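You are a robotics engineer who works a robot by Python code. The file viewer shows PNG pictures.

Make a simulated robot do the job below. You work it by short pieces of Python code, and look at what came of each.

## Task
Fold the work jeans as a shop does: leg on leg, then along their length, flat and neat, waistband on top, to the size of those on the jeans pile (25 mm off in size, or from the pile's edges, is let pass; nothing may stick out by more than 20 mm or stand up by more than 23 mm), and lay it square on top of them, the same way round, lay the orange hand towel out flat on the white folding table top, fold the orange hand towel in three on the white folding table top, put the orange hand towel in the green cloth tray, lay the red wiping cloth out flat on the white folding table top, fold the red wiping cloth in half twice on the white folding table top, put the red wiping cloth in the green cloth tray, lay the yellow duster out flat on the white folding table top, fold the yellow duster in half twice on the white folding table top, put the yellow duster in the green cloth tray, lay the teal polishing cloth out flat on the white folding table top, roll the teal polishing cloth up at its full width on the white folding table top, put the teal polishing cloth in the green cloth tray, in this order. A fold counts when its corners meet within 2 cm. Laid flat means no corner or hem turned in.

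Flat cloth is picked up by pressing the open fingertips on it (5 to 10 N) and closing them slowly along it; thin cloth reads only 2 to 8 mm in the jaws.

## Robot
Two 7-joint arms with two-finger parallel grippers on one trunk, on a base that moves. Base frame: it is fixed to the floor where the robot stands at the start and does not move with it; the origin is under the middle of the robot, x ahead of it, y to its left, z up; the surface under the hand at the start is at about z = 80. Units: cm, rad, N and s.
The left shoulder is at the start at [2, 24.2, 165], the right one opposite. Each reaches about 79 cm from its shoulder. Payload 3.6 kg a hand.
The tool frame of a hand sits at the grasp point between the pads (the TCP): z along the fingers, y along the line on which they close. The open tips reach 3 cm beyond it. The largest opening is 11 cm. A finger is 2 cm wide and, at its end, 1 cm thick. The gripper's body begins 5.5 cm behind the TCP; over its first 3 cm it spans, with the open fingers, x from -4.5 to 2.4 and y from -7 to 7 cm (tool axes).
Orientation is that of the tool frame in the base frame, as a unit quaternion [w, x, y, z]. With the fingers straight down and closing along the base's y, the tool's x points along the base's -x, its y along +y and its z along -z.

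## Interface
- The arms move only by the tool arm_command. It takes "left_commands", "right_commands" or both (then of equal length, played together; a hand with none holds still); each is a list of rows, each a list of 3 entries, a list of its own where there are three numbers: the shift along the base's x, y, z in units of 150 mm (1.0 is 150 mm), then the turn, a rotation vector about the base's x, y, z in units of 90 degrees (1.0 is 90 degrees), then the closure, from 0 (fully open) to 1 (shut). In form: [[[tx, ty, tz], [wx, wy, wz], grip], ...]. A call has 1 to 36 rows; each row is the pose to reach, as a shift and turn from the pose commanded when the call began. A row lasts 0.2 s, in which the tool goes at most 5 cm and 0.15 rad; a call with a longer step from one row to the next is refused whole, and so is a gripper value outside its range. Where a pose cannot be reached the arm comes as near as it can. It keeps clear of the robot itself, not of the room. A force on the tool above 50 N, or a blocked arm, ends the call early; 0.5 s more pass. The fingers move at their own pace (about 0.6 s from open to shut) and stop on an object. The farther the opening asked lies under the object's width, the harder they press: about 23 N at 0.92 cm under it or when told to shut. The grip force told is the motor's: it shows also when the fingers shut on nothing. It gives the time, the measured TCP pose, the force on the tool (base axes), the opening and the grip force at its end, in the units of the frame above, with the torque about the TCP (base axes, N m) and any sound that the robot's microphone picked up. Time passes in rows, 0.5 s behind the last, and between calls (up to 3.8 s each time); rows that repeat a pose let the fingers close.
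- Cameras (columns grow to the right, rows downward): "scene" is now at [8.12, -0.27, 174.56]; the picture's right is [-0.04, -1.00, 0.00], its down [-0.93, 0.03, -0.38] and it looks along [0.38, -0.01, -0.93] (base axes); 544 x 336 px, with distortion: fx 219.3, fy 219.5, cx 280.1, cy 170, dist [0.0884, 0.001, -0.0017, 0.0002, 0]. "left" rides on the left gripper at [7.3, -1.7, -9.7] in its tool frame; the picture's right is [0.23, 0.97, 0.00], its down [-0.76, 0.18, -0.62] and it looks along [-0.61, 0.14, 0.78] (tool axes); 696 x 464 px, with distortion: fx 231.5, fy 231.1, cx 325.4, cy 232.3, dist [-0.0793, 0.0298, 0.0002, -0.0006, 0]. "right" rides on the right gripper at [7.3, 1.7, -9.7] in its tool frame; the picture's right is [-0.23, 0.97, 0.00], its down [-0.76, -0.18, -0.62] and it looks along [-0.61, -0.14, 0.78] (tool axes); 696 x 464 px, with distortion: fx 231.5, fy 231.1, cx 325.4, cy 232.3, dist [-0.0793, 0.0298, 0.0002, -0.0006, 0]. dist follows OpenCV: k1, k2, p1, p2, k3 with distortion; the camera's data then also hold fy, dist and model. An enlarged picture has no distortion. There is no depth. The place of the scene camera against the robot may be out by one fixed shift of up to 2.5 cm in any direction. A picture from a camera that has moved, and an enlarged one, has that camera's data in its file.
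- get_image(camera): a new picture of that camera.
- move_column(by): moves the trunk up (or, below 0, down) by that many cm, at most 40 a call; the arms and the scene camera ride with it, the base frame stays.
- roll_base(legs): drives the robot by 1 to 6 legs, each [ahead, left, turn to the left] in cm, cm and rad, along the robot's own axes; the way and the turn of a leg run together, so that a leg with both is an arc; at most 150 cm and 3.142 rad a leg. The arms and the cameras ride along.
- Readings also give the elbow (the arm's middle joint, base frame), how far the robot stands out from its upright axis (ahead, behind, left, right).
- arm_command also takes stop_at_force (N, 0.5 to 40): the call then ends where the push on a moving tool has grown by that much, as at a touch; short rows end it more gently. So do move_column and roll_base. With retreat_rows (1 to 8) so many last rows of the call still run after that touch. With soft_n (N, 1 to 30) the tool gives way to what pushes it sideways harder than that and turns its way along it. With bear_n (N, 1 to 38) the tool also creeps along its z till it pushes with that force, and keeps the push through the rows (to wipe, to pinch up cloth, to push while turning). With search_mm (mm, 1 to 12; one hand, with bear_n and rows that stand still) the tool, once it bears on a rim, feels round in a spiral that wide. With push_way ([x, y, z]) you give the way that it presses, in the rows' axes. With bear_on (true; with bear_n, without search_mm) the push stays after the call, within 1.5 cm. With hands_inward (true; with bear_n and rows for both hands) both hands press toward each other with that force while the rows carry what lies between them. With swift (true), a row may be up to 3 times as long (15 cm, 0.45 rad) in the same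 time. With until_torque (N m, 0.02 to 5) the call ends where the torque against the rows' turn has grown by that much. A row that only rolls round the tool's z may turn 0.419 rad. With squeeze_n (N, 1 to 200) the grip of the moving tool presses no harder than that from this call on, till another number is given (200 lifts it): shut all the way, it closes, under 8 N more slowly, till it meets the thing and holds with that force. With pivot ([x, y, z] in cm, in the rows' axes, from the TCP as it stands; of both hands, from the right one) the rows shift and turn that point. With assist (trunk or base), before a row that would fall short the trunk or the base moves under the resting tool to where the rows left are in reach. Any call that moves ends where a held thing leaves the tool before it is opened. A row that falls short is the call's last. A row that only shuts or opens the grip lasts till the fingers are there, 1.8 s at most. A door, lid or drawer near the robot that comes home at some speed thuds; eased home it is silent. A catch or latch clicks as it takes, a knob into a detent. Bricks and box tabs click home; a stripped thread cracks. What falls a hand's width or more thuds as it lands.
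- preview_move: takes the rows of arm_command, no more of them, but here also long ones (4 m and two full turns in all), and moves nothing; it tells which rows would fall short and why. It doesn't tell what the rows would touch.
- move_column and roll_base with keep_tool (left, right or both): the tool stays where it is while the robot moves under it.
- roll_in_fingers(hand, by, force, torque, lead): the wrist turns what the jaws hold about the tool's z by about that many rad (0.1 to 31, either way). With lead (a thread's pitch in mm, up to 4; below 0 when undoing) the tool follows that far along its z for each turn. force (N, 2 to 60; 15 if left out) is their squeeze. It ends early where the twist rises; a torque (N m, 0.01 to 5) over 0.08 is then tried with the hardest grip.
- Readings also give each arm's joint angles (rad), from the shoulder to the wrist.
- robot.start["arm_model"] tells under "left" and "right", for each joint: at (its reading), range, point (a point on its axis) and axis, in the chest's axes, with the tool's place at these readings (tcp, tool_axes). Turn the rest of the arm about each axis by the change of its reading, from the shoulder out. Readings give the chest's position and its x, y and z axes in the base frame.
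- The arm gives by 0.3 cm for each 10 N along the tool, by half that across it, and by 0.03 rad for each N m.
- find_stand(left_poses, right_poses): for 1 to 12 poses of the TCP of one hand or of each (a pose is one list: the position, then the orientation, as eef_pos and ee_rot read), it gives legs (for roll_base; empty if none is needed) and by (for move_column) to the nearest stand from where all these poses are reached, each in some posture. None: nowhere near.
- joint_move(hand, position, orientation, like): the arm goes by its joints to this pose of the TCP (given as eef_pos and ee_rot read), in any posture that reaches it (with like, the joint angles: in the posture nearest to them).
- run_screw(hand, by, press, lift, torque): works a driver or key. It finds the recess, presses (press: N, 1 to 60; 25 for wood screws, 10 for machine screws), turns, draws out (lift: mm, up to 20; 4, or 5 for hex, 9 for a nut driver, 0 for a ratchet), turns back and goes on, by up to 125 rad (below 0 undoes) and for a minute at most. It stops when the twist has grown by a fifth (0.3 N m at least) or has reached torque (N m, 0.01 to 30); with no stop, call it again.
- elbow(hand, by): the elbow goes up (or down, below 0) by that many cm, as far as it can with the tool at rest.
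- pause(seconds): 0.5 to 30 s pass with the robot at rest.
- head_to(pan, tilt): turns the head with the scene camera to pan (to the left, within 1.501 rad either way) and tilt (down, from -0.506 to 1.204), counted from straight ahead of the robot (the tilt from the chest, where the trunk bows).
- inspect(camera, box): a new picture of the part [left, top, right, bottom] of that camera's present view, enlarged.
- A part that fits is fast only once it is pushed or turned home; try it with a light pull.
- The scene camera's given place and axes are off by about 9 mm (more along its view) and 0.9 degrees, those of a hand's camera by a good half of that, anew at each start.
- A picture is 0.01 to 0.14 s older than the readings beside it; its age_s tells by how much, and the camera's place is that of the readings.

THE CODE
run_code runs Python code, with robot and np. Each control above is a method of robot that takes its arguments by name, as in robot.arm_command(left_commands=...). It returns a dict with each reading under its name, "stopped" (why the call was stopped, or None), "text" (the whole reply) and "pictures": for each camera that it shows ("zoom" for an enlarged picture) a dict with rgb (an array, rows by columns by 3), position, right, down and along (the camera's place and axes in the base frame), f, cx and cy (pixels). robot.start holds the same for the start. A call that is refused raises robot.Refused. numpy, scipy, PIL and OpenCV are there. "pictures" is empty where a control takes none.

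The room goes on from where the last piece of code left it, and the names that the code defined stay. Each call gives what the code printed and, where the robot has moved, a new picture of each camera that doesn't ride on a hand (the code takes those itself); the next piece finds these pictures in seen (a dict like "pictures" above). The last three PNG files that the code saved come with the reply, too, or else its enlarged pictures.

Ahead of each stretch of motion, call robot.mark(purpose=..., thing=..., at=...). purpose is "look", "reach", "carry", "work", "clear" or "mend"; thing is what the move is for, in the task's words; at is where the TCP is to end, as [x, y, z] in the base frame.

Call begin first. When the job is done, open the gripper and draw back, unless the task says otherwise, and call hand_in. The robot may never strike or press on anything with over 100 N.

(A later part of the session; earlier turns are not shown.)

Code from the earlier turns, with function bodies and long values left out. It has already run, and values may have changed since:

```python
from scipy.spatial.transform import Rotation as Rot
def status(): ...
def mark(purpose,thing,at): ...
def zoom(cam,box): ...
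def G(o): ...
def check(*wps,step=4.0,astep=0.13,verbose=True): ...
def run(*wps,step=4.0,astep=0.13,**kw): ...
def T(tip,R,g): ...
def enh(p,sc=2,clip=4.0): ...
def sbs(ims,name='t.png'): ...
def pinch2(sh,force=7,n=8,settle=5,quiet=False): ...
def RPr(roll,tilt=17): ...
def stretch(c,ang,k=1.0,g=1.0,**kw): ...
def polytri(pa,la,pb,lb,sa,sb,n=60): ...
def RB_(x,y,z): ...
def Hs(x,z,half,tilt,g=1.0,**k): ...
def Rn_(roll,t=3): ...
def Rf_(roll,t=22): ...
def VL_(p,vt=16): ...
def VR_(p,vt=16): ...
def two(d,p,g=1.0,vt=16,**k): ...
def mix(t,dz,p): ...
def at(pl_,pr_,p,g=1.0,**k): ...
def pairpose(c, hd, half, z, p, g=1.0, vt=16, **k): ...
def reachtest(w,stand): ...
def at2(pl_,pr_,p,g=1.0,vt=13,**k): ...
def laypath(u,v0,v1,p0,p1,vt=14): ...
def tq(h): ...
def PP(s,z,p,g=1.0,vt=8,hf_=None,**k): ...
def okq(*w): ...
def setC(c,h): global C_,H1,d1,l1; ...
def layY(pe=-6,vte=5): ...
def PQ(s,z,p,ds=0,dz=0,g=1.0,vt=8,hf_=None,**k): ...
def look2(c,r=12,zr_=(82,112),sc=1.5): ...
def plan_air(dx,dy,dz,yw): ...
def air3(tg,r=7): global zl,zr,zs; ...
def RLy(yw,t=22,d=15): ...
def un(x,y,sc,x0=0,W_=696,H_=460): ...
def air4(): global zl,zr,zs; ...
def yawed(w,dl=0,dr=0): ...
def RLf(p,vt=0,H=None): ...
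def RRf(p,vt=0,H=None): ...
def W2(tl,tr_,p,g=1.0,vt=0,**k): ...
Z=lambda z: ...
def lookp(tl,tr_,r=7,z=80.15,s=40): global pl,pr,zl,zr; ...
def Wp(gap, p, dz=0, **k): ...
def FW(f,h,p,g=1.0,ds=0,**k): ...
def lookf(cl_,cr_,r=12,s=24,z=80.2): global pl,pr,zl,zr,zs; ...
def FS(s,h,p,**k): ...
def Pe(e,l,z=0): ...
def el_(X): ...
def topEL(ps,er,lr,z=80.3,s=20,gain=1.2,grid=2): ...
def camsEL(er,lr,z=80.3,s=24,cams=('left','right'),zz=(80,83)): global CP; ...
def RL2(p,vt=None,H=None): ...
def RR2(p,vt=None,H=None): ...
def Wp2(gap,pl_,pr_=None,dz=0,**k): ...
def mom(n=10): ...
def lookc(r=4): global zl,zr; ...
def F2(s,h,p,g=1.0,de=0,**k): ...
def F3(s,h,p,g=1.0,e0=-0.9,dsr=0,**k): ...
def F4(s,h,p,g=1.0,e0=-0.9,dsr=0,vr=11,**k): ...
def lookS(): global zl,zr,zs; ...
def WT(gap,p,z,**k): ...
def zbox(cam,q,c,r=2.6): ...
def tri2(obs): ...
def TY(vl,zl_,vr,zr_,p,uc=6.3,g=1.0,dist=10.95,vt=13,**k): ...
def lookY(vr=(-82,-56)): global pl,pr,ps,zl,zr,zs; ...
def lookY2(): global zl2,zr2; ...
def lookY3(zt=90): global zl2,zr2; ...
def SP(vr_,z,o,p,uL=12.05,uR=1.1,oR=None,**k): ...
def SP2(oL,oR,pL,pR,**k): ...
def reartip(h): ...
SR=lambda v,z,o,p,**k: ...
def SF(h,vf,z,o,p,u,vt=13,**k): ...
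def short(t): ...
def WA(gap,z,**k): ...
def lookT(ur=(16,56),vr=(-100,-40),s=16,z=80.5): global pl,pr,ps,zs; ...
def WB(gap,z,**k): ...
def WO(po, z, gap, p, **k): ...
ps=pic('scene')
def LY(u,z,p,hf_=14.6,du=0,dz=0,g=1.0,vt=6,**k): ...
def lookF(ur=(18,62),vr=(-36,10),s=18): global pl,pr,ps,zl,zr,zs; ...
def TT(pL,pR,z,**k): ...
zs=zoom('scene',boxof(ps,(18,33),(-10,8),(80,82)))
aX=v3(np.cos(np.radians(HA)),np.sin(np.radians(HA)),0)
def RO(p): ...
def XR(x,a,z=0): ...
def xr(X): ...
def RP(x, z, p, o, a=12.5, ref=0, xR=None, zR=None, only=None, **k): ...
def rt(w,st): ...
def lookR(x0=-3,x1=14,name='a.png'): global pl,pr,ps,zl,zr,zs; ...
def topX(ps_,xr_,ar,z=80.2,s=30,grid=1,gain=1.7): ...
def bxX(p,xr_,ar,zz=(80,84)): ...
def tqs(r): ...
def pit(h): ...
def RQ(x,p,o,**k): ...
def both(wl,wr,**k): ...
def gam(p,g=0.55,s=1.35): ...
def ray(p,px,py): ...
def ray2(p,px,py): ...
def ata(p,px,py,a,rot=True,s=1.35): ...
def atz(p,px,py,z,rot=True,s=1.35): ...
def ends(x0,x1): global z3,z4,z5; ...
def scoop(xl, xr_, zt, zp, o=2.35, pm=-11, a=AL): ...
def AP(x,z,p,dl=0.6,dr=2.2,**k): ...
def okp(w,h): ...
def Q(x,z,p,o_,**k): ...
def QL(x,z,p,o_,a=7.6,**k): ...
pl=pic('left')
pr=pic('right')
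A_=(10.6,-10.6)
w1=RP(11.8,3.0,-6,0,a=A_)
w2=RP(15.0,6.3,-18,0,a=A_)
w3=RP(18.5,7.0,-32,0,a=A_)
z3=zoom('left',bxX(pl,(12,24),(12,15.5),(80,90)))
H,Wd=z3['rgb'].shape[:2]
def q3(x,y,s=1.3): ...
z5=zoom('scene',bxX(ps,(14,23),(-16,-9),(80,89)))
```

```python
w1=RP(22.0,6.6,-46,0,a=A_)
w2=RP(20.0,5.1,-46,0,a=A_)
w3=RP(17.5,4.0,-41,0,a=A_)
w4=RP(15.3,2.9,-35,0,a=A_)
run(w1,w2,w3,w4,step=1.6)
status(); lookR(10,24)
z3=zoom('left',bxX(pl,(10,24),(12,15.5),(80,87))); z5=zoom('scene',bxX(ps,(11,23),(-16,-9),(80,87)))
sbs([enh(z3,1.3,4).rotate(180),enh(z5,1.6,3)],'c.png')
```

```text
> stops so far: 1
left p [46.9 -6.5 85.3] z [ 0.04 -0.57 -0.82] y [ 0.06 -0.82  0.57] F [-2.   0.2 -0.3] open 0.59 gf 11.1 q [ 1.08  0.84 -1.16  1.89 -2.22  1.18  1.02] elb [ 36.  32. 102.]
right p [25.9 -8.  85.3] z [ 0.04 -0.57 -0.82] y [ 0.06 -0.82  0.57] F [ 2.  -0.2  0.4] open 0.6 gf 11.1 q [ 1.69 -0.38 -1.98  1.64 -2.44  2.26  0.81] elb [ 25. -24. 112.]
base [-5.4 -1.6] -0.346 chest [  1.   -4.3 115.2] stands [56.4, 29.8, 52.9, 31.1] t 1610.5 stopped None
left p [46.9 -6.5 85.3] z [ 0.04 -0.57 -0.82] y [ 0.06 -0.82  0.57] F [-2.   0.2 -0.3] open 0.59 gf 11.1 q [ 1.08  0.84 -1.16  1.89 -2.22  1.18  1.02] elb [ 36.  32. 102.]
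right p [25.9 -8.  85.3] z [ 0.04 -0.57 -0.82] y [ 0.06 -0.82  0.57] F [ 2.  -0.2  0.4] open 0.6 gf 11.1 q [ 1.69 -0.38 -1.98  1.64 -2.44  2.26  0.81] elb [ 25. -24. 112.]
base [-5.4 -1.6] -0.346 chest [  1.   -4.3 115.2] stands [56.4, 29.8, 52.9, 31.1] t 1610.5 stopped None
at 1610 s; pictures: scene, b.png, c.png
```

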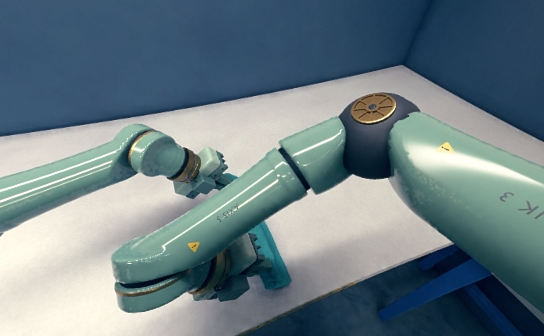

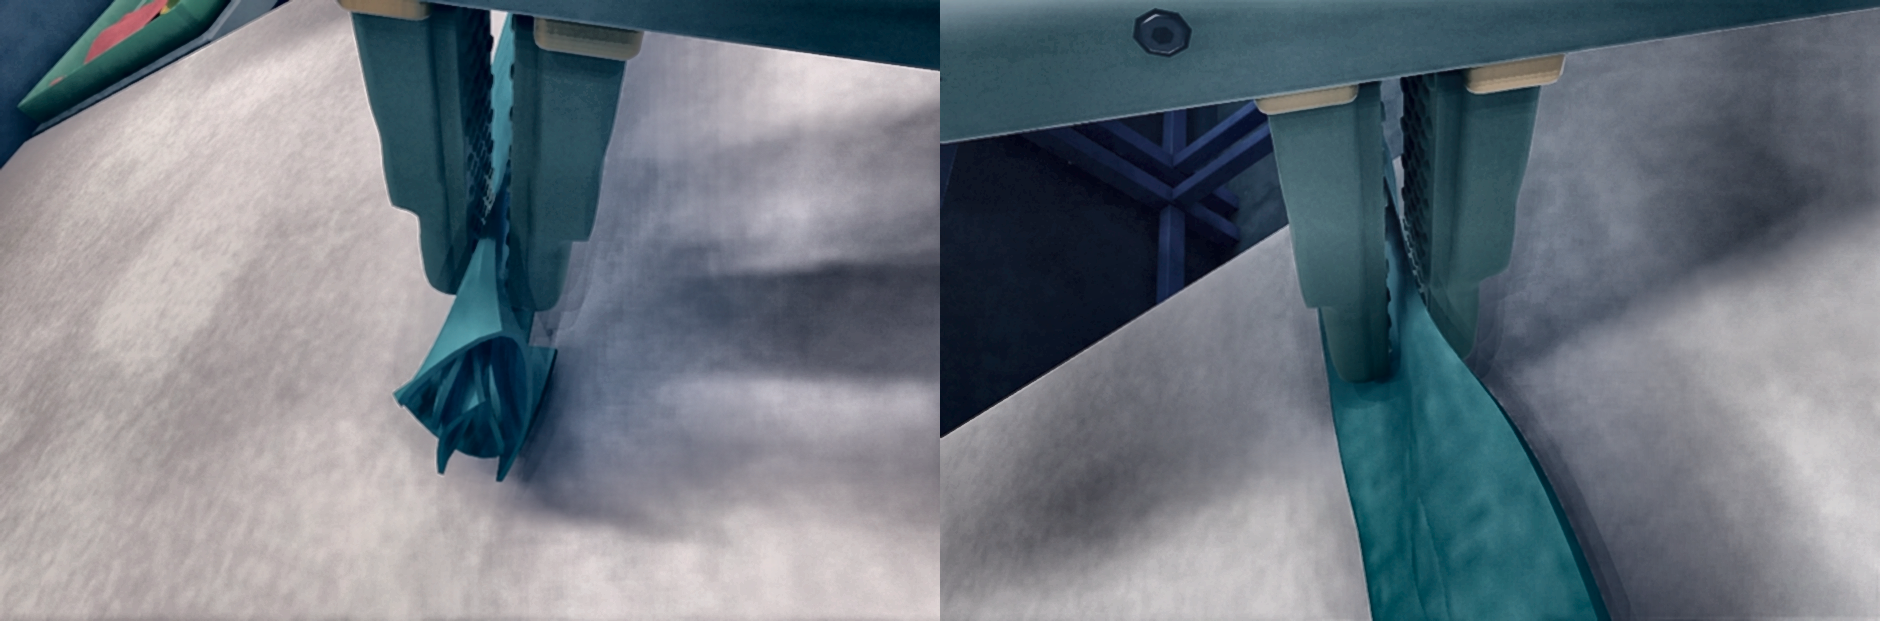

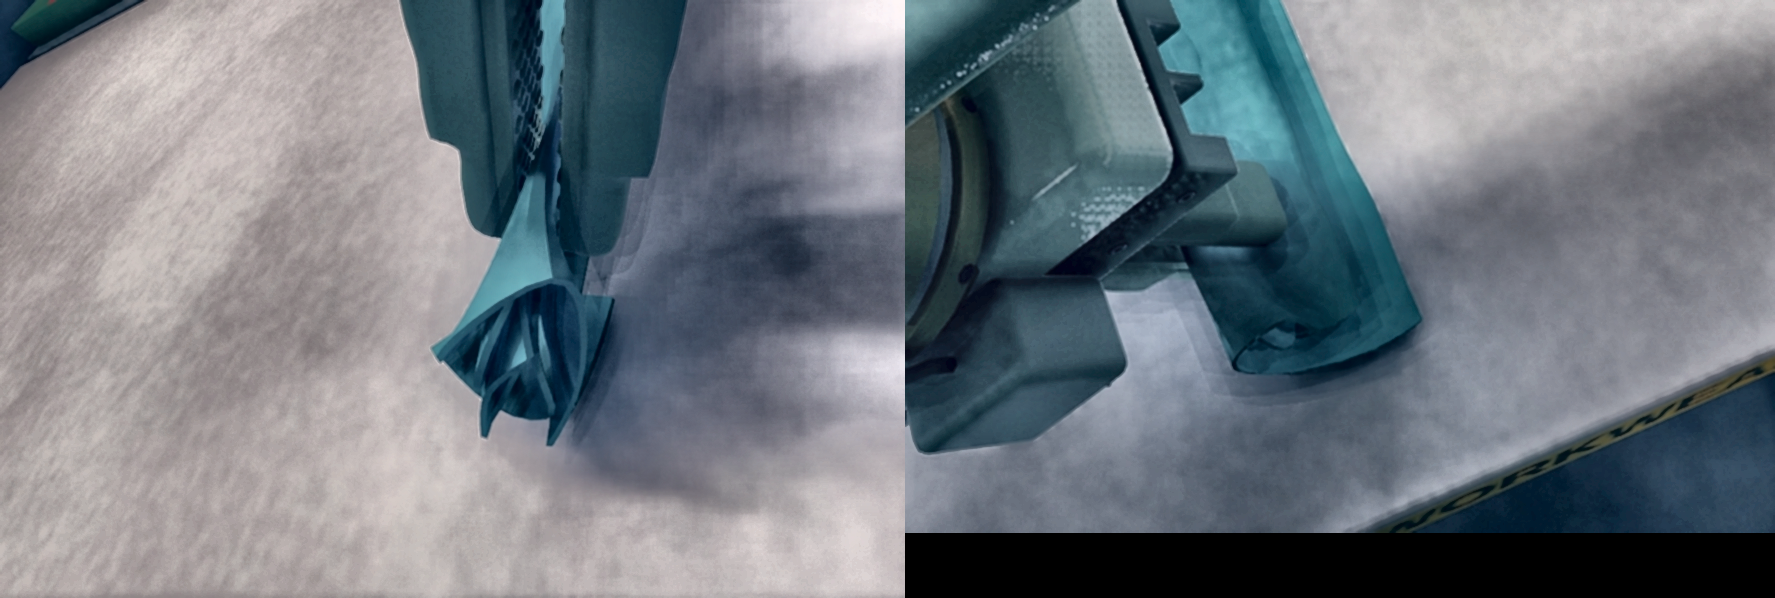

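```python
z3=zoom('left',bxX(pl,(13,20),(12.5,15.2),(80,85))); z5=zoom('scene',bxX(ps,(13,21),(-16,-12.5),(80,85)))
enh(z3,1.8,4).rotate(180).save('b.png'); enh(z5,1.8,4).save('c.png')
enh(pl,1.7,3).rotate(180).save('a.png')
```

```text
at 1610 s; pictures: b.png, c.png, a.png
```

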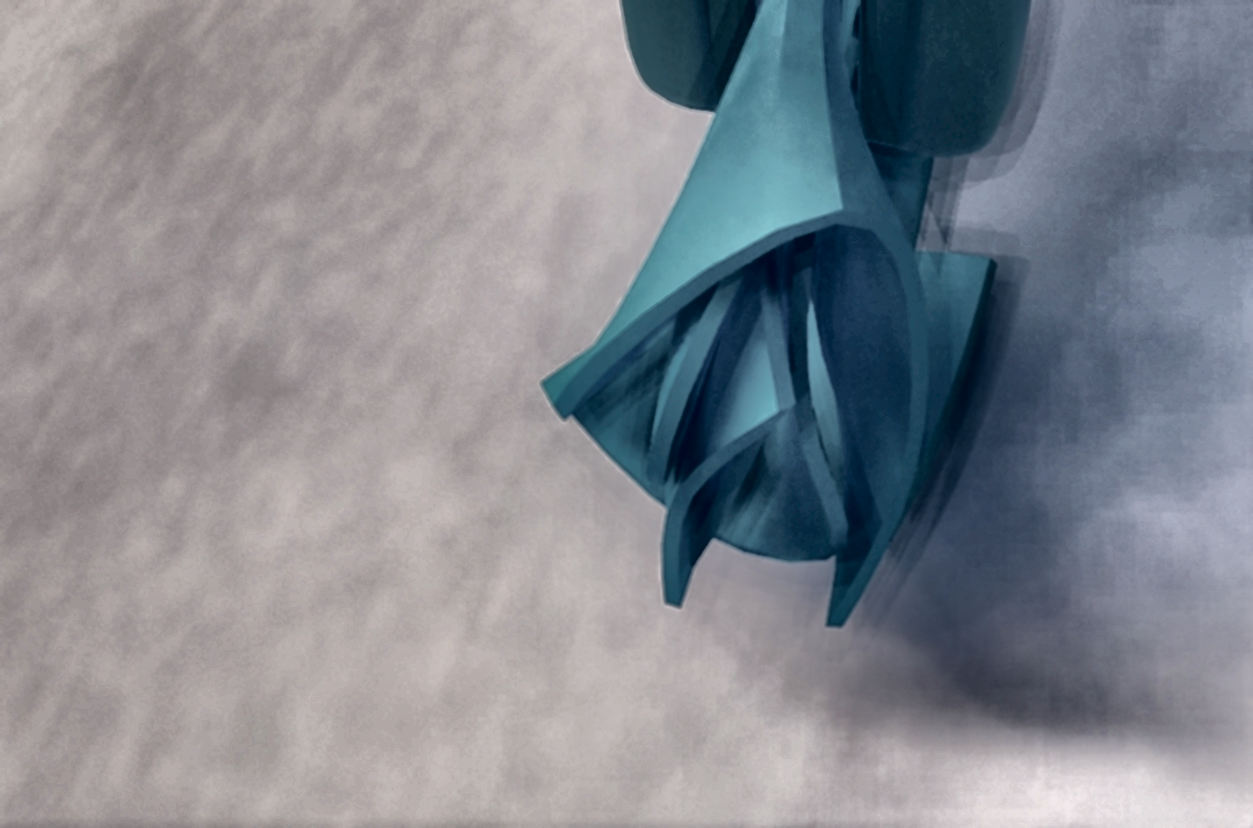

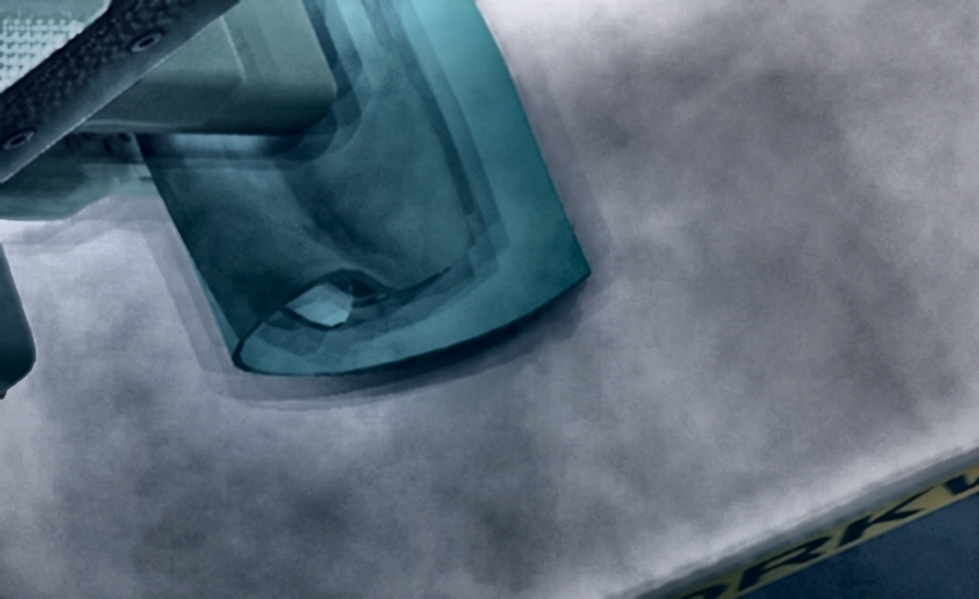

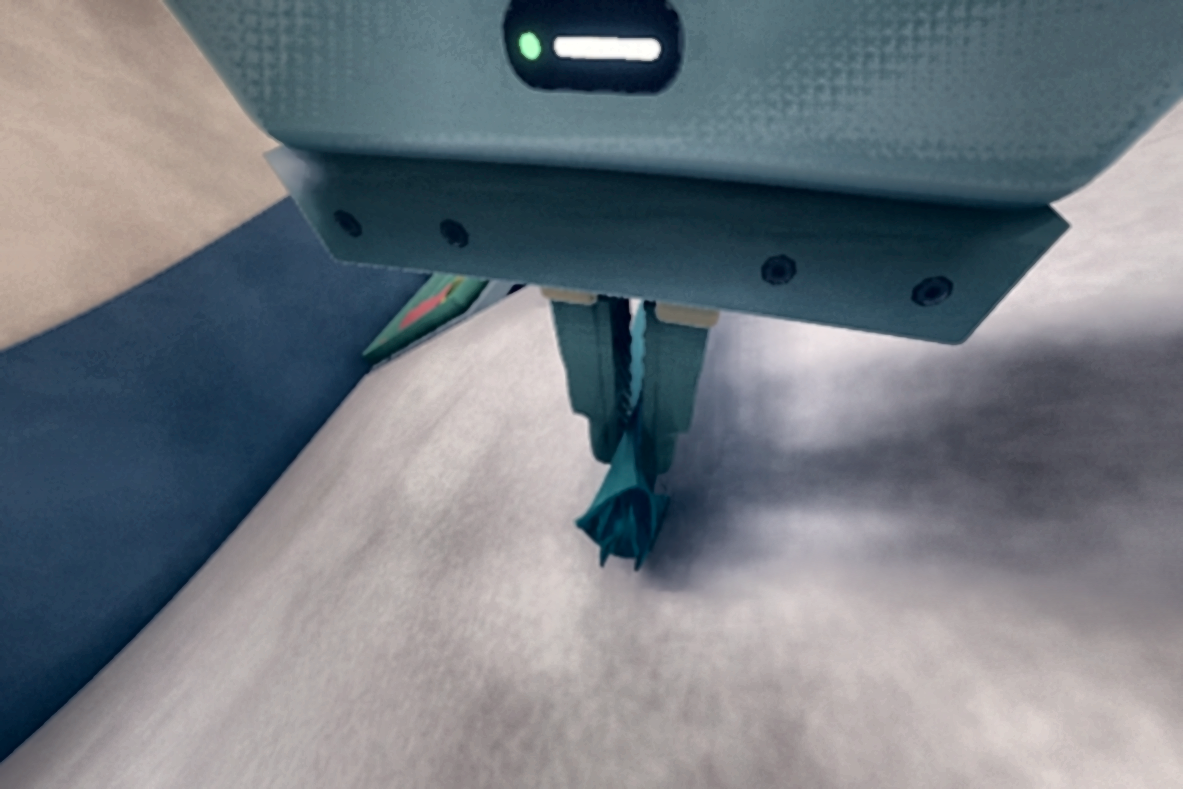

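```python
for nm,(x,y) in (('corner',(995,260)),('fold',(835,625)),('edge',(918,252)),('e2',(930,160)),('mid',(915,480)),('in',(672,603))):
    print(nm,[atz(z3,x,y,z,rot=True,s=1.8) for z in (0.2,1.0,2.0)])
for nm,(x,y),a in (('hem',(590,272),-14.4),('rear',(237,360),-14.5),('rollfront',(450,270),-14.5),('top',(340,272),-14.5)):
    print(nm,ata(z5,x,y,a,rot=False,s=1.8),atz(z5,x,y,0.2,rot=False,s=1.8))
```

```text
corner [array([15.24, 11.43,  0.2 ]), array([14.69, 11.87,  1.  ]), array([13.99, 12.41,  2.  ])]
fold [array([16.12, 14.38,  0.2 ]), array([15.51, 14.63,  1.  ]), array([14.74, 14.93,  2.  ])]
edge [array([16.05, 11.29,  0.2 ]), array([15.44, 11.74,  1.  ]), array([14.67, 12.3 ,  2.  ])]
e2 [array([16.12, 10.39,  0.2 ]), array([15.5, 10.9,  1. ]), array([14.73, 11.54,  2.  ])]
mid [array([15.64, 13.27,  0.2 ]), array([15.05, 13.59,  1.  ]), array([14.32, 13.98,  2.  ])]
in [array([17.81, 14.28,  0.2 ]), array([17.08, 14.53,  1.  ]), array([16.17, 14.84,  2.  ])]
hem [ 18.51 -14.4    2.26] [ 18.84 -13.95   0.2 ]
rear [ 13.26 -14.5    7.08] [ 13.59 -12.85   0.2 ]
rollfront [ 16.22 -14.5    6.35] [ 16.95 -13.05   0.2 ]
top [ 14.71 -14.5    8.67] [ 15.44 -12.39   0.2 ]
at 1610 s; pictures: none, as the robot has not moved
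```

```python
mark('mend','roll the teal polishing cloth up',XR(15,10,89))
w1=RP(15.3,6.4,-38,0,a=(10.25,-10.6),only='left')
run(w1,step=1.5)
status(); lookR(10,24)
z3=zoom('left',bxX(pl,(12,21),(12,15.5),(80,89))); z5=zoom('scene',bxX(ps,(11,23),(-16,-9),(80,87)))
sbs([enh(z3,1.3,4).rotate(180),enh(z5,1.6,3)],'c.png')
```

```text
> stops so far: 1
left p [46.4 -6.3 88.7] z [ 0.04 -0.61 -0.79] y [ 0.06 -0.79  0.62] F [-1.   0.3  0.3] open 0.59 gf 10.7 q [ 1.09  0.87 -1.1   1.96 -2.17  1.18  1.04] elb [ 36.  33. 102.]
right p [25.9 -8.  85.3] z [ 0.04 -0.57 -0.82] y [ 0.06 -0.81  0.58] F [ 0.7  0.2 -0.5] open 0.6 gf 11.1 q [ 1.69 -0.38 -1.98  1.64 -2.44  2.26  0.81] elb [ 25. -24. 112.]
base [-5.4 -1.6] -0.346 chest [  1.   -4.3 115.2] stands [55.8, 29.8, 53.8, 31.1] t 1611.6 stopped None
left p [46.4 -6.3 88.7] z [ 0.04 -0.61 -0.79] y [ 0.06 -0.79  0.62] F [-1.   0.3  0.3] open 0.59 gf 10.7 q [ 1.09  0.87 -1.1   1.96 -2.17  1.18  1.04] elb [ 36.  33. 102.]
right p [25.9 -8.  85.3] z [ 0.04 -0.57 -0.82] y [ 0.06 -0.81  0.58] F [ 0.7  0.2 -0.5] open 0.6 gf 11.1 q [ 1.69 -0.38 -1.98  1.64 -2.44  2.26  0.81] elb [ 25. -24. 112.]
base [-5.4 -1.6] -0.346 chest [  1.   -4.3 115.2] stands [55.8, 29.8, 53.8, 31.1] t 1611.6 stopped None
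at 1612 s; pictures: scene, b.png, c.png
```

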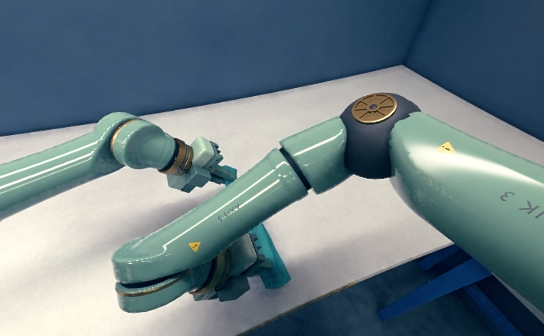

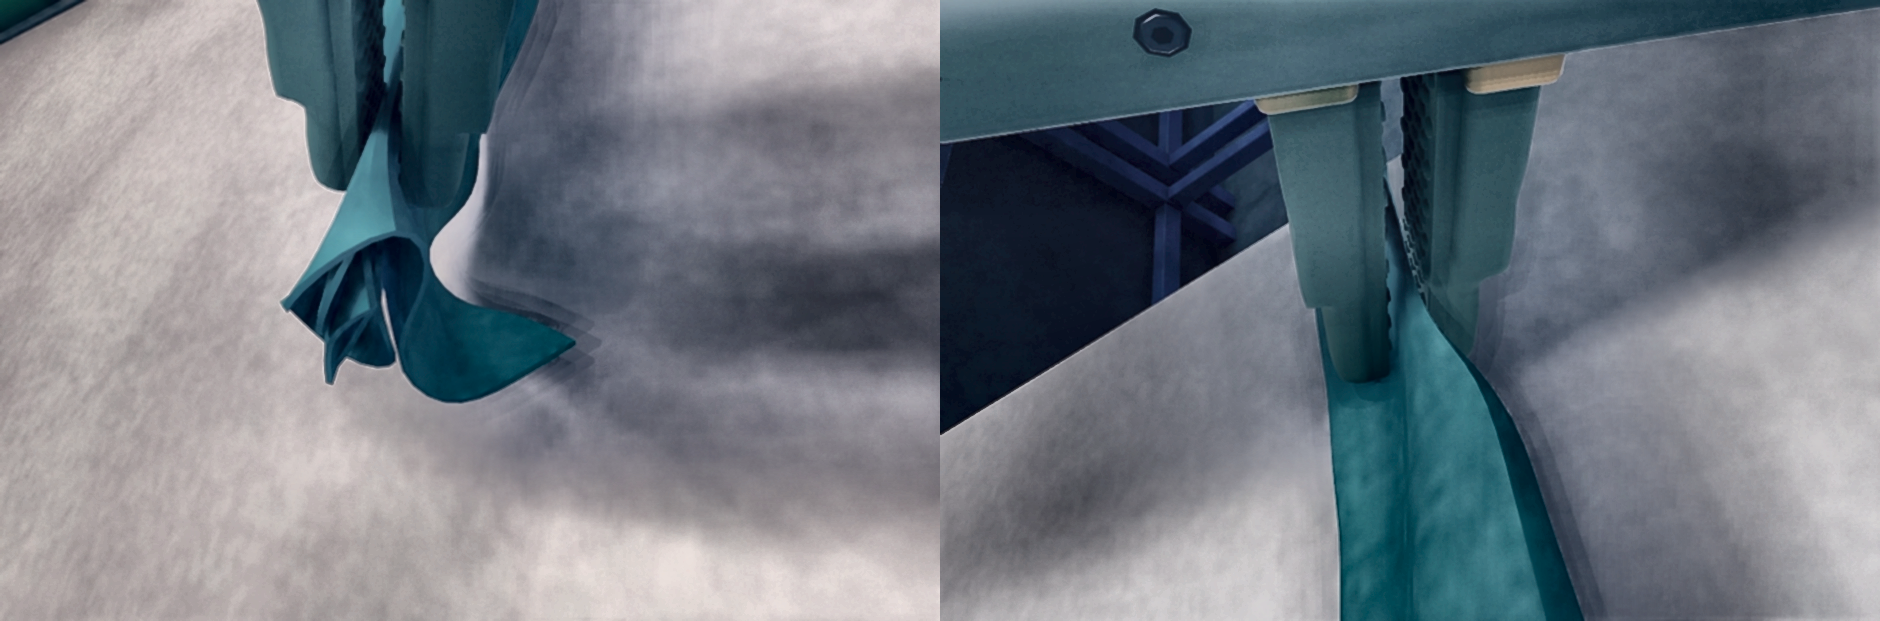

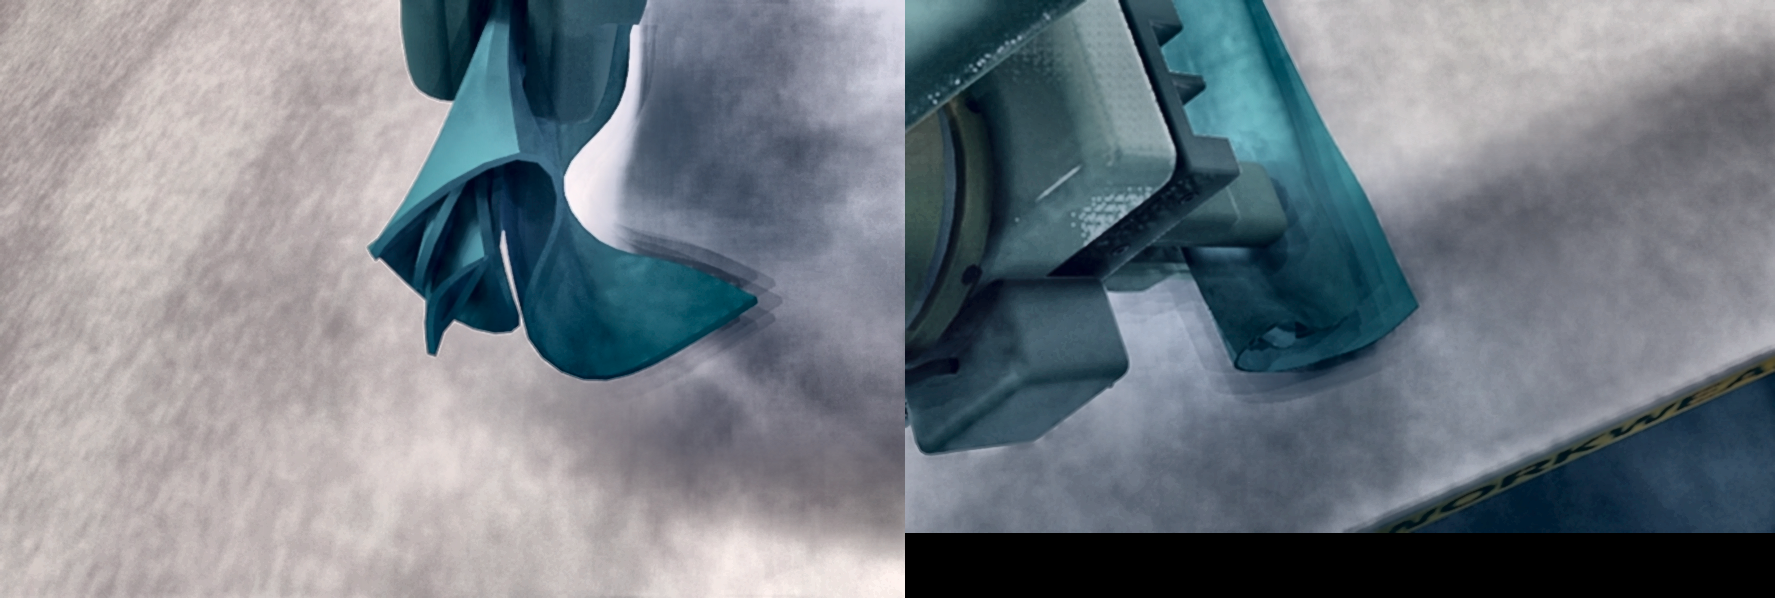

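```python
def RT(h,x,a,z,p,t,o=0):
    # t>0: the +a side of the grip goes up
    ax=np.cross(aX,[0,0,1.]); R=Rot.from_rotvec(ax*np.radians(t))*RO(p)
    return {h:T(XR(x,a,80+z),R,G(o) if o>0 else 1.0)}
print(Rot.from_rotvec(np.cross(aX,[0,0,1.])*0.2).apply(aX))
w1=RT('left',15.3,10.2,7.0,-40,13)
run(w1,step=1.5)
status(); lookR(10,24)
z3=zoom('left',bxX(pl,(12,21),(12,15.5),(80,90))); z5=zoom('scene',bxX(ps,(11,23),(-16,-9),(80,87)))
sbs([enh(z3,1.3,4).rotate(180),enh(z5,1.6,3)],'c.png')
```

```text
[0.97743459 0.07177831 0.19866933]
  > stops so far: 1
left p [45.9 -6.4 89.2] z [ 0.23 -0.63 -0.74] y [-0.09 -0.77  0.63] F [-0.9  0.1 -0.9] open 0.59 gf 11.3 q [ 1.05  0.91 -1.12  2.1  -2.47  1.11  1.17] elb [ 35.  34. 102.]
right p [25.8 -8.1 85.3] z [ 0.04 -0.57 -0.82] y [ 0.06 -0.81  0.58] F [-0.1 -1.   0.6] open 0.6 gf 11.2 q [ 1.69 -0.38 -1.98  1.64 -2.44  2.26  0.81] elb [ 25. -24. 112.]
base [-5.4 -1.6] -0.346 chest [  1.   -4.3 115.2] stands [53.3, 29.8, 54.3, 31.1] t 1612.7 stopped None
left p [45.9 -6.4 89.2] z [ 0.23 -0.63 -0.74] y [-0.09 -0.77  0.63] F [-0.9  0.1 -0.9] open 0.59 gf 11.3 q [ 1.05  0.91 -1.12  2.1  -2.47  1.11  1.17] elb [ 35.  34. 102.]
right p [25.8 -8.1 85.3] z [ 0.04 -0.57 -0.82] y [ 0.06 -0.81  0.58] F [-0.1 -1.   0.6] open 0.6 gf 11.2 q [ 1.69 -0.38 -1.98  1.64 -2.44  2.26  0.81] elb [ 25. -24. 112.]
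base [-5.4 -1.6] -0.346 chest [  1.   -4.3 115.2] stands [53.3, 29.8, 54.3, 31.1] t 1612.7 stopped None
at 1613 s; pictures: scene, b.png, c.png
```

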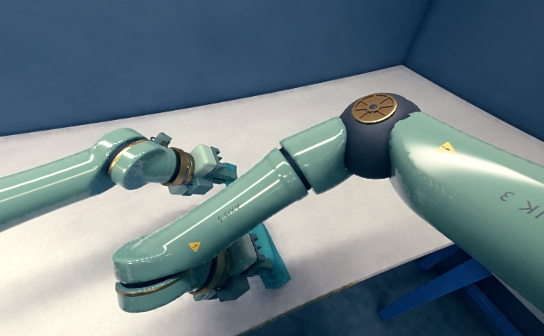

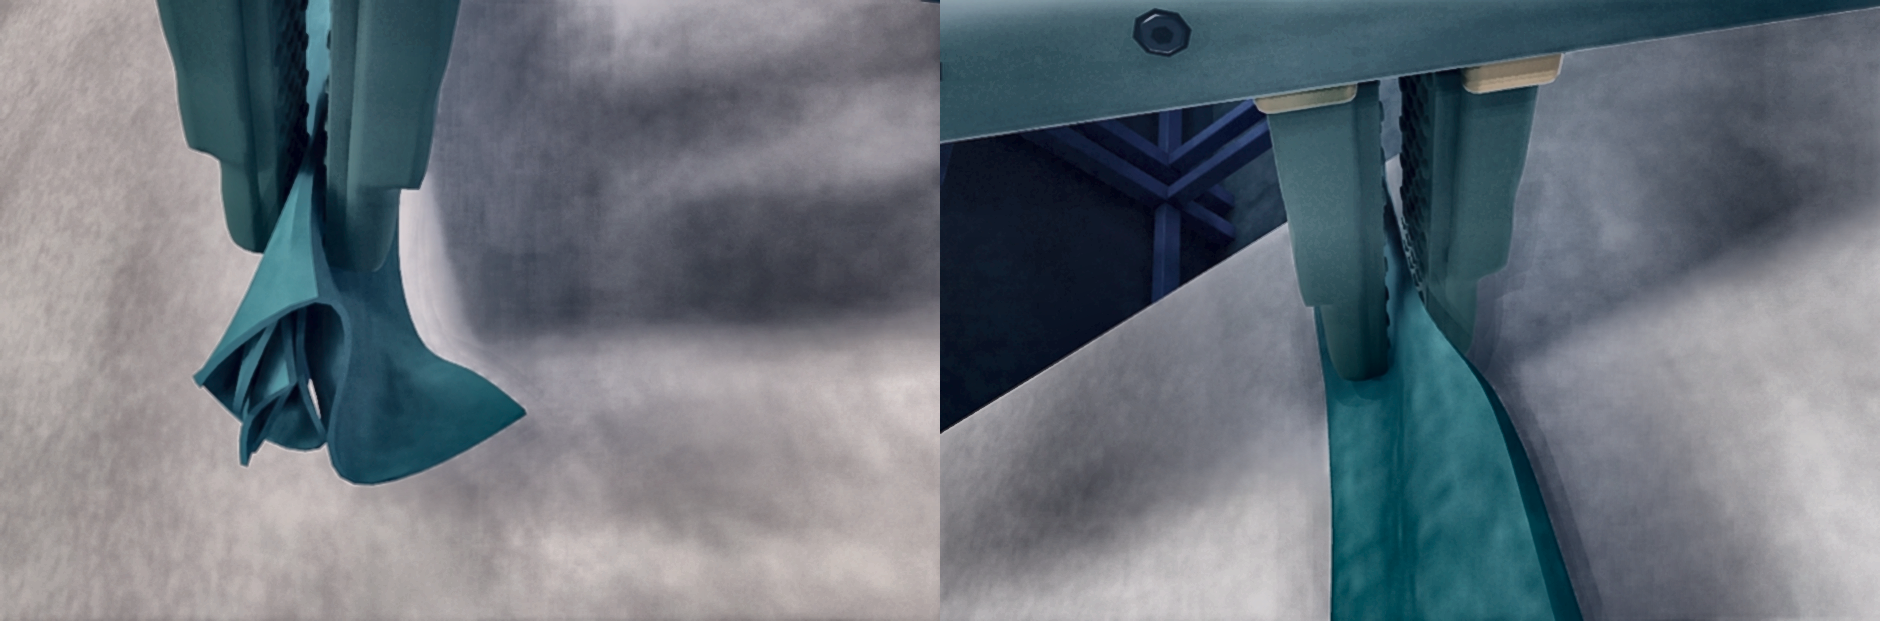

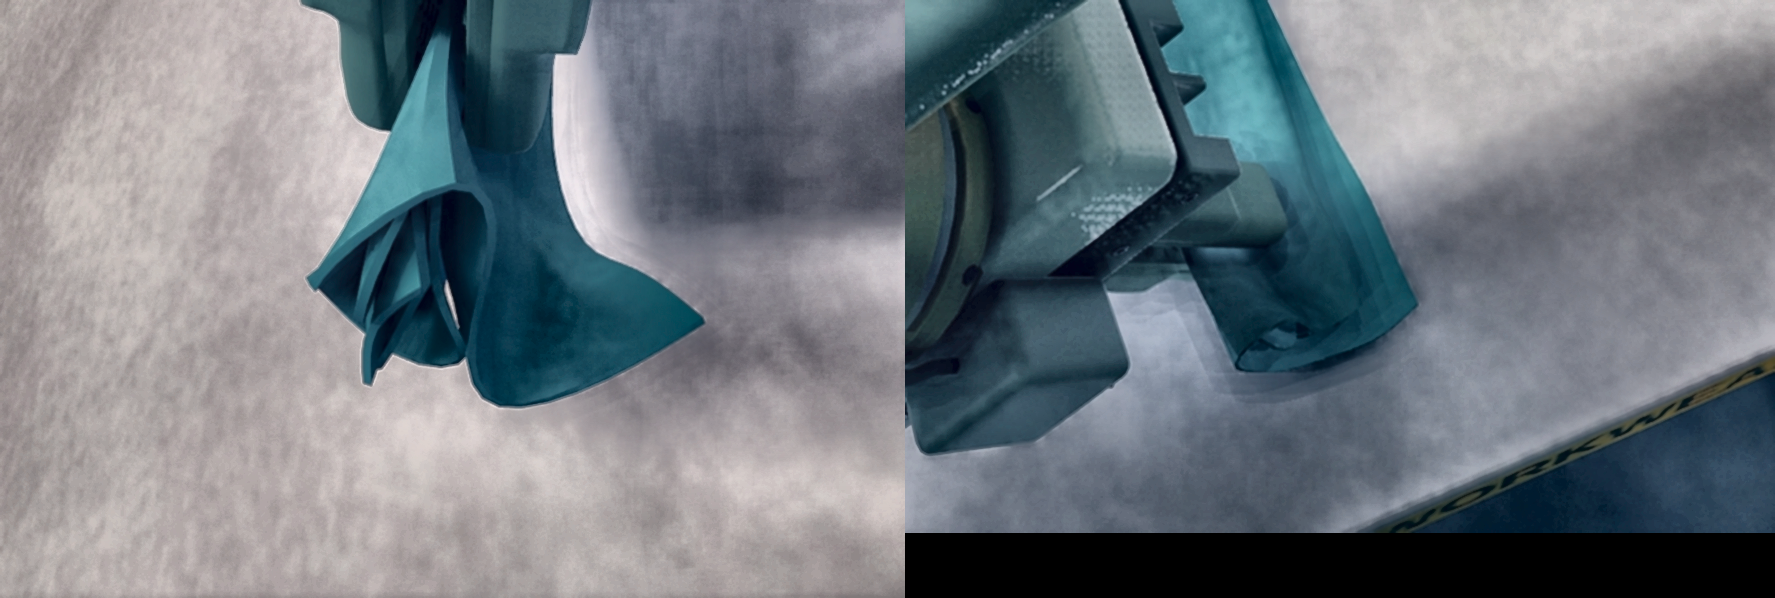

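```python
pts=[(455,185),(492,222),(478,290),(465,350),(500,405),(560,402),(630,372),(705,322),(645,278),(590,248),(555,170)]
for (x,y) in pts: print((x,y),[tuple(np.round(ata(z3,x,y,a,rot=True,s=1.3),1)) for a in (12.5,13.5,14.2,14.8)])
z6=zoom('scene',bxX(ps,(11,22),(8,17),(80,90))); enh(z6,1.8,4).save('b.png')
enh(pr,1.7,3).rotate(180).save('a.png')
```

```text
(455, 185) [(np.float64(13.7), np.float64(12.5), np.float64(8.7)), (np.float64(11.2), np.float64(13.5), np.float64(11.5)), (np.float64(9.4), np.float64(14.2), np.float64(13.4)), (np.float64(7.9), np.float64(14.8), np.float64(15.1))]
(492, 222) [(np.float64(14.5), np.float64(12.5), np.float64(7.0)), (np.float64(11.7), np.float64(13.5), np.float64(10.4)), (np.float64(9.8), np.float64(14.2), np.float64(12.7)), (np.float64(8.1), np.float64(14.8), np.float64(14.7))]
(478, 290) [(np.float64(18.2), np.float64(12.5), np.float64(2.8)), (np.float64(14.2), np.float64(13.5), np.float64(7.6)), (np.float64(11.4), np.float64(14.2), np.float64(10.9)), (np.float64(9.0), np.float64(14.8), np.float64(13.8))]
(465, 350) [(np.float64(25.1), np.float64(12.5), np.float64(-4.9)), (np.float64(18.8), np.float64(13.5), np.float64(2.4)), (np.float64(14.3), np.float64(14.2), np.float64(7.6)), (np.float64(10.5), np.float64(14.8), np.float64(12.0))]
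(500, 405) [(np.float64(39.2), np.float64(12.5), np.float64(-24.2)), (np.float64(28.1), np.float64(13.5), np.float64(-10.4)), (np.float64(20.4), np.float64(14.2), np.float64(-0.7)), (np.float64(13.8), np.float64(14.8), np.float64(7.5))]
(560, 402) [(np.float64(33.6), np.float64(12.5), np.float64(-21.6)), (np.float64(24.4), np.float64(13.5), np.float64(-8.7)), (np.float64(18.0), np.float64(14.2), np.float64(0.4)), (np.float64(12.5), np.float64(14.8), np.float64(8.1))]
(630, 372) [(np.float64(23.0), np.float64(12.5), np.float64(-10.2)), (np.float64(17.3), np.float64(13.5), np.float64(-1.1)), (np.float64(13.4), np.float64(14.2), np.float64(5.3)), (np.float64(10.0), np.float64(14.8), np.float64(10.8))]
(705, 322) [(np.float64(15.9), np.float64(12.5), np.float64(-1.7)), (np.float64(12.7), np.float64(13.5), np.float64(4.6)), (np.float64(10.4), np.float64(14.2), np.float64(9.0)), (np.float64(8.4), np.float64(14.8), np.float64(12.7))]
(645, 278) [(np.float64(14.6), np.float64(12.5), np.float64(2.8)), (np.float64(11.8), np.float64(13.5), np.float64(7.6)), (np.float64(9.8), np.float64(14.2), np.float64(10.9)), (np.float64(8.1), np.float64(14.8), np.float64(13.8))]
(590, 248) [(np.float64(14.2), np.float64(12.5), np.float64(5.1)), (np.float64(11.5), np.float64(13.5), np.float64(9.1)), (np.float64(9.6), np.float64(14.2), np.float64(11.9)), (np.float64(8.0), np.float64(14.8), np.float64(14.3))]
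(555, 170) [(np.float64(12.3), np.float64(12.5), np.float64(8.6)), (np.float64(10.2), np.float64(13.5), np.float64(11.4)), (np.float64(8.8), np.float64(14.2), np.float64(13.4)), (np.float64(7.6), np.float64(14.8), np.float64(15.1))]
at 1613 s; pictures: b.png, a.png
```

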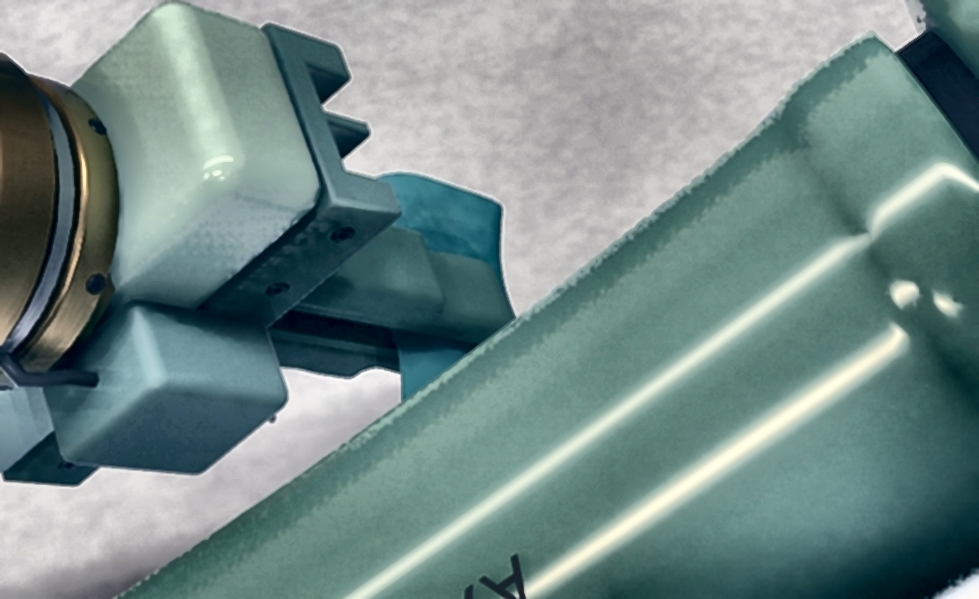

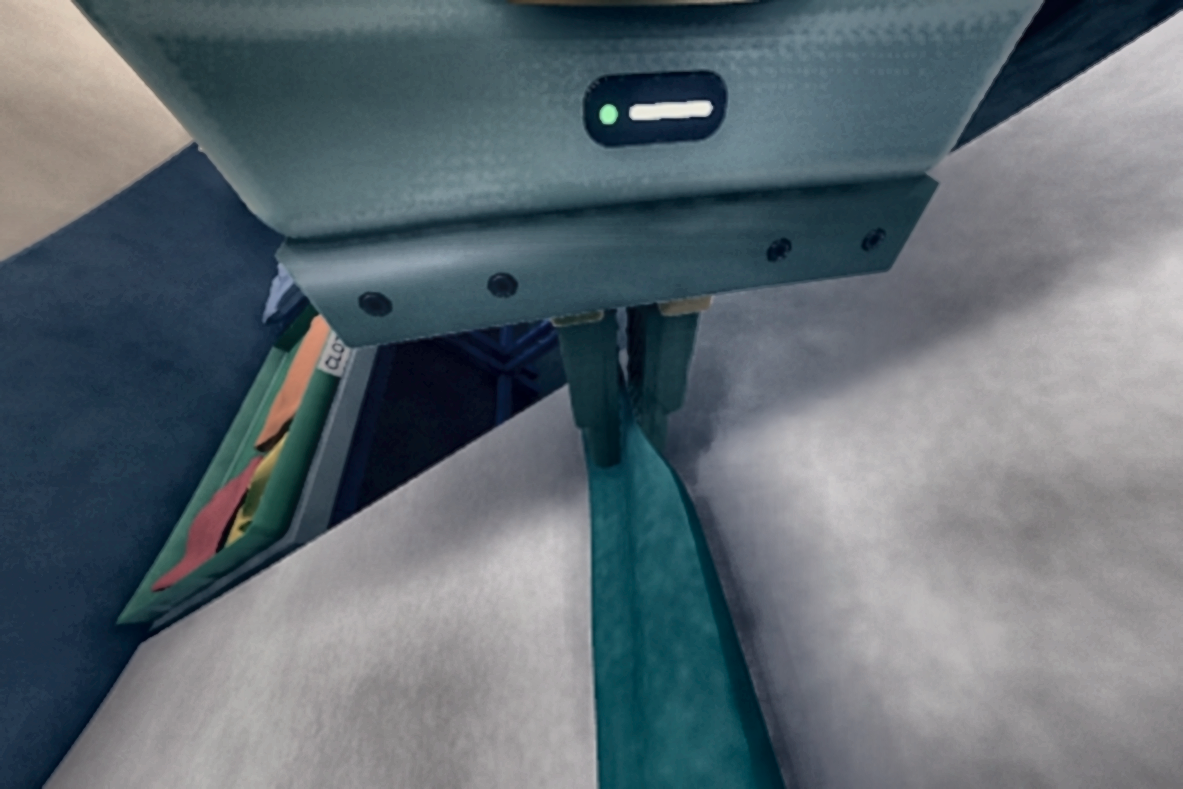

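```python
def two(l,r,**k): return dict(left=RT('left',*l)['left'],right=RT('right',*r)['right'],**k)
for x,z,p in ((17.5,6.6,-55),(17.5,6.6,-62),(17,5,-60),(13,4.2,-55),(13,4.2,-60),(10,3.2,-45),(10,3.2,-50)): print(x,z,p,okp(RT('left',x,10.3,z,p,3),'left'))
for x,p in ((13,-31),(10.3,-26),(10.3,-23)): print(x,p,okp(RT('right',x,-11.2,2.9,p,0),'right'))
w1=two((17.5,10.2,6.8,-57,5),(15.3,-10.6,2.9,-35,0))
print(check(w1))
```

```text
17.5 6.6 -55 True
17.5 6.6 -62 True
17 5 -60 True
13 4.2 -55 True
13 4.2 -60 True
10 3.2 -45 True
10 3.2 -50 True
13 -31 True
10.3 -26 True
10.3 -23 True
True
at 1613 s; pictures: scene
```

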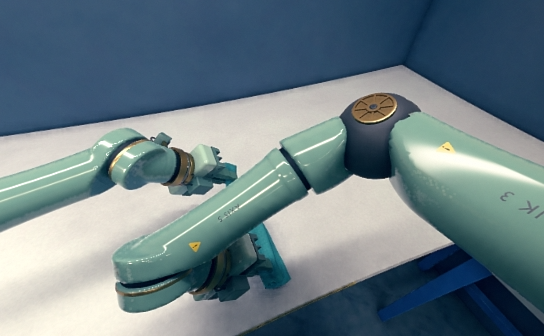

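```python
w1=two((17.8,10.2,7.0,-62,5),(15.3,-10.6,2.9,-35,0))
w2=two((17.0,10.3,5.6,-62,4),(15.3,-10.6,2.9,-35,0))
w3=two((13.0,10.1,4.4,-58,4),(13.0,-11.0,2.9,-31,0))
w4=two((10.6,9.8,3.4,-46,4),(10.6,-11.3,2.8,-26,0))
run(w1,w2,w3,w4,step=1.4)
status(); lookR(6,19)
z3=zoom('left',bxX(pl,(7,18),(11.5,15.5),(80,86))); z5=zoom('scene',bxX(ps,(7,19),(-16,-9),(80,87)))
sbs([enh(z3,1.3,4).rotate(180),enh(z5,1.6,3)],'c.png')
```

```text
> stops so far: 1
left p [45.5 -1.7 85.3] z [ 0.09 -0.72 -0.69] y [-0.   -0.69  0.72] F [-0.8 -0.3 -0.2] open 0.56 gf 11.0 q [ 0.88  1.06 -1.07  2.02 -2.02  0.82  0.94] elb [ 32.  38. 102.]
right p [24.5 -3.9 85.6] z [ 0.03 -0.44 -0.9 ] y [ 0.07 -0.9   0.44] F [0.3 0.1 0.6] open 0.6 gf 11.1 q [ 1.63 -0.39 -1.89  1.64 -2.45  2.2   0.87] elb [ 25. -23. 110.]
base [-5.4 -1.6] -0.346 chest [  1.   -4.2 115.2] stands [52.4, 29.8, 57.6, 31.1] t 1615.8 stopped None
left p [45.5 -1.7 85.3] z [ 0.09 -0.72 -0.69] y [-0.   -0.69  0.72] F [-0.8 -0.3 -0.2] open 0.56 gf 11.0 q [ 0.88  1.06 -1.07  2.02 -2.02  0.82  0.94] elb [ 32.  38. 102.]
right p [24.5 -3.9 85.6] z [ 0.03 -0.44 -0.9 ] y [ 0.07 -0.9   0.44] F [0.3 0.1 0.6] open 0.6 gf 11.1 q [ 1.63 -0.39 -1.89  1.64 -2.45  2.2   0.87] elb [ 25. -23. 110.]
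base [-5.4 -1.6] -0.346 chest [  1.   -4.2 115.2] stands [52.4, 29.8, 57.6, 31.1] t 1615.8 stopped None
at 1616 s; pictures: scene, b.png, c.png
```

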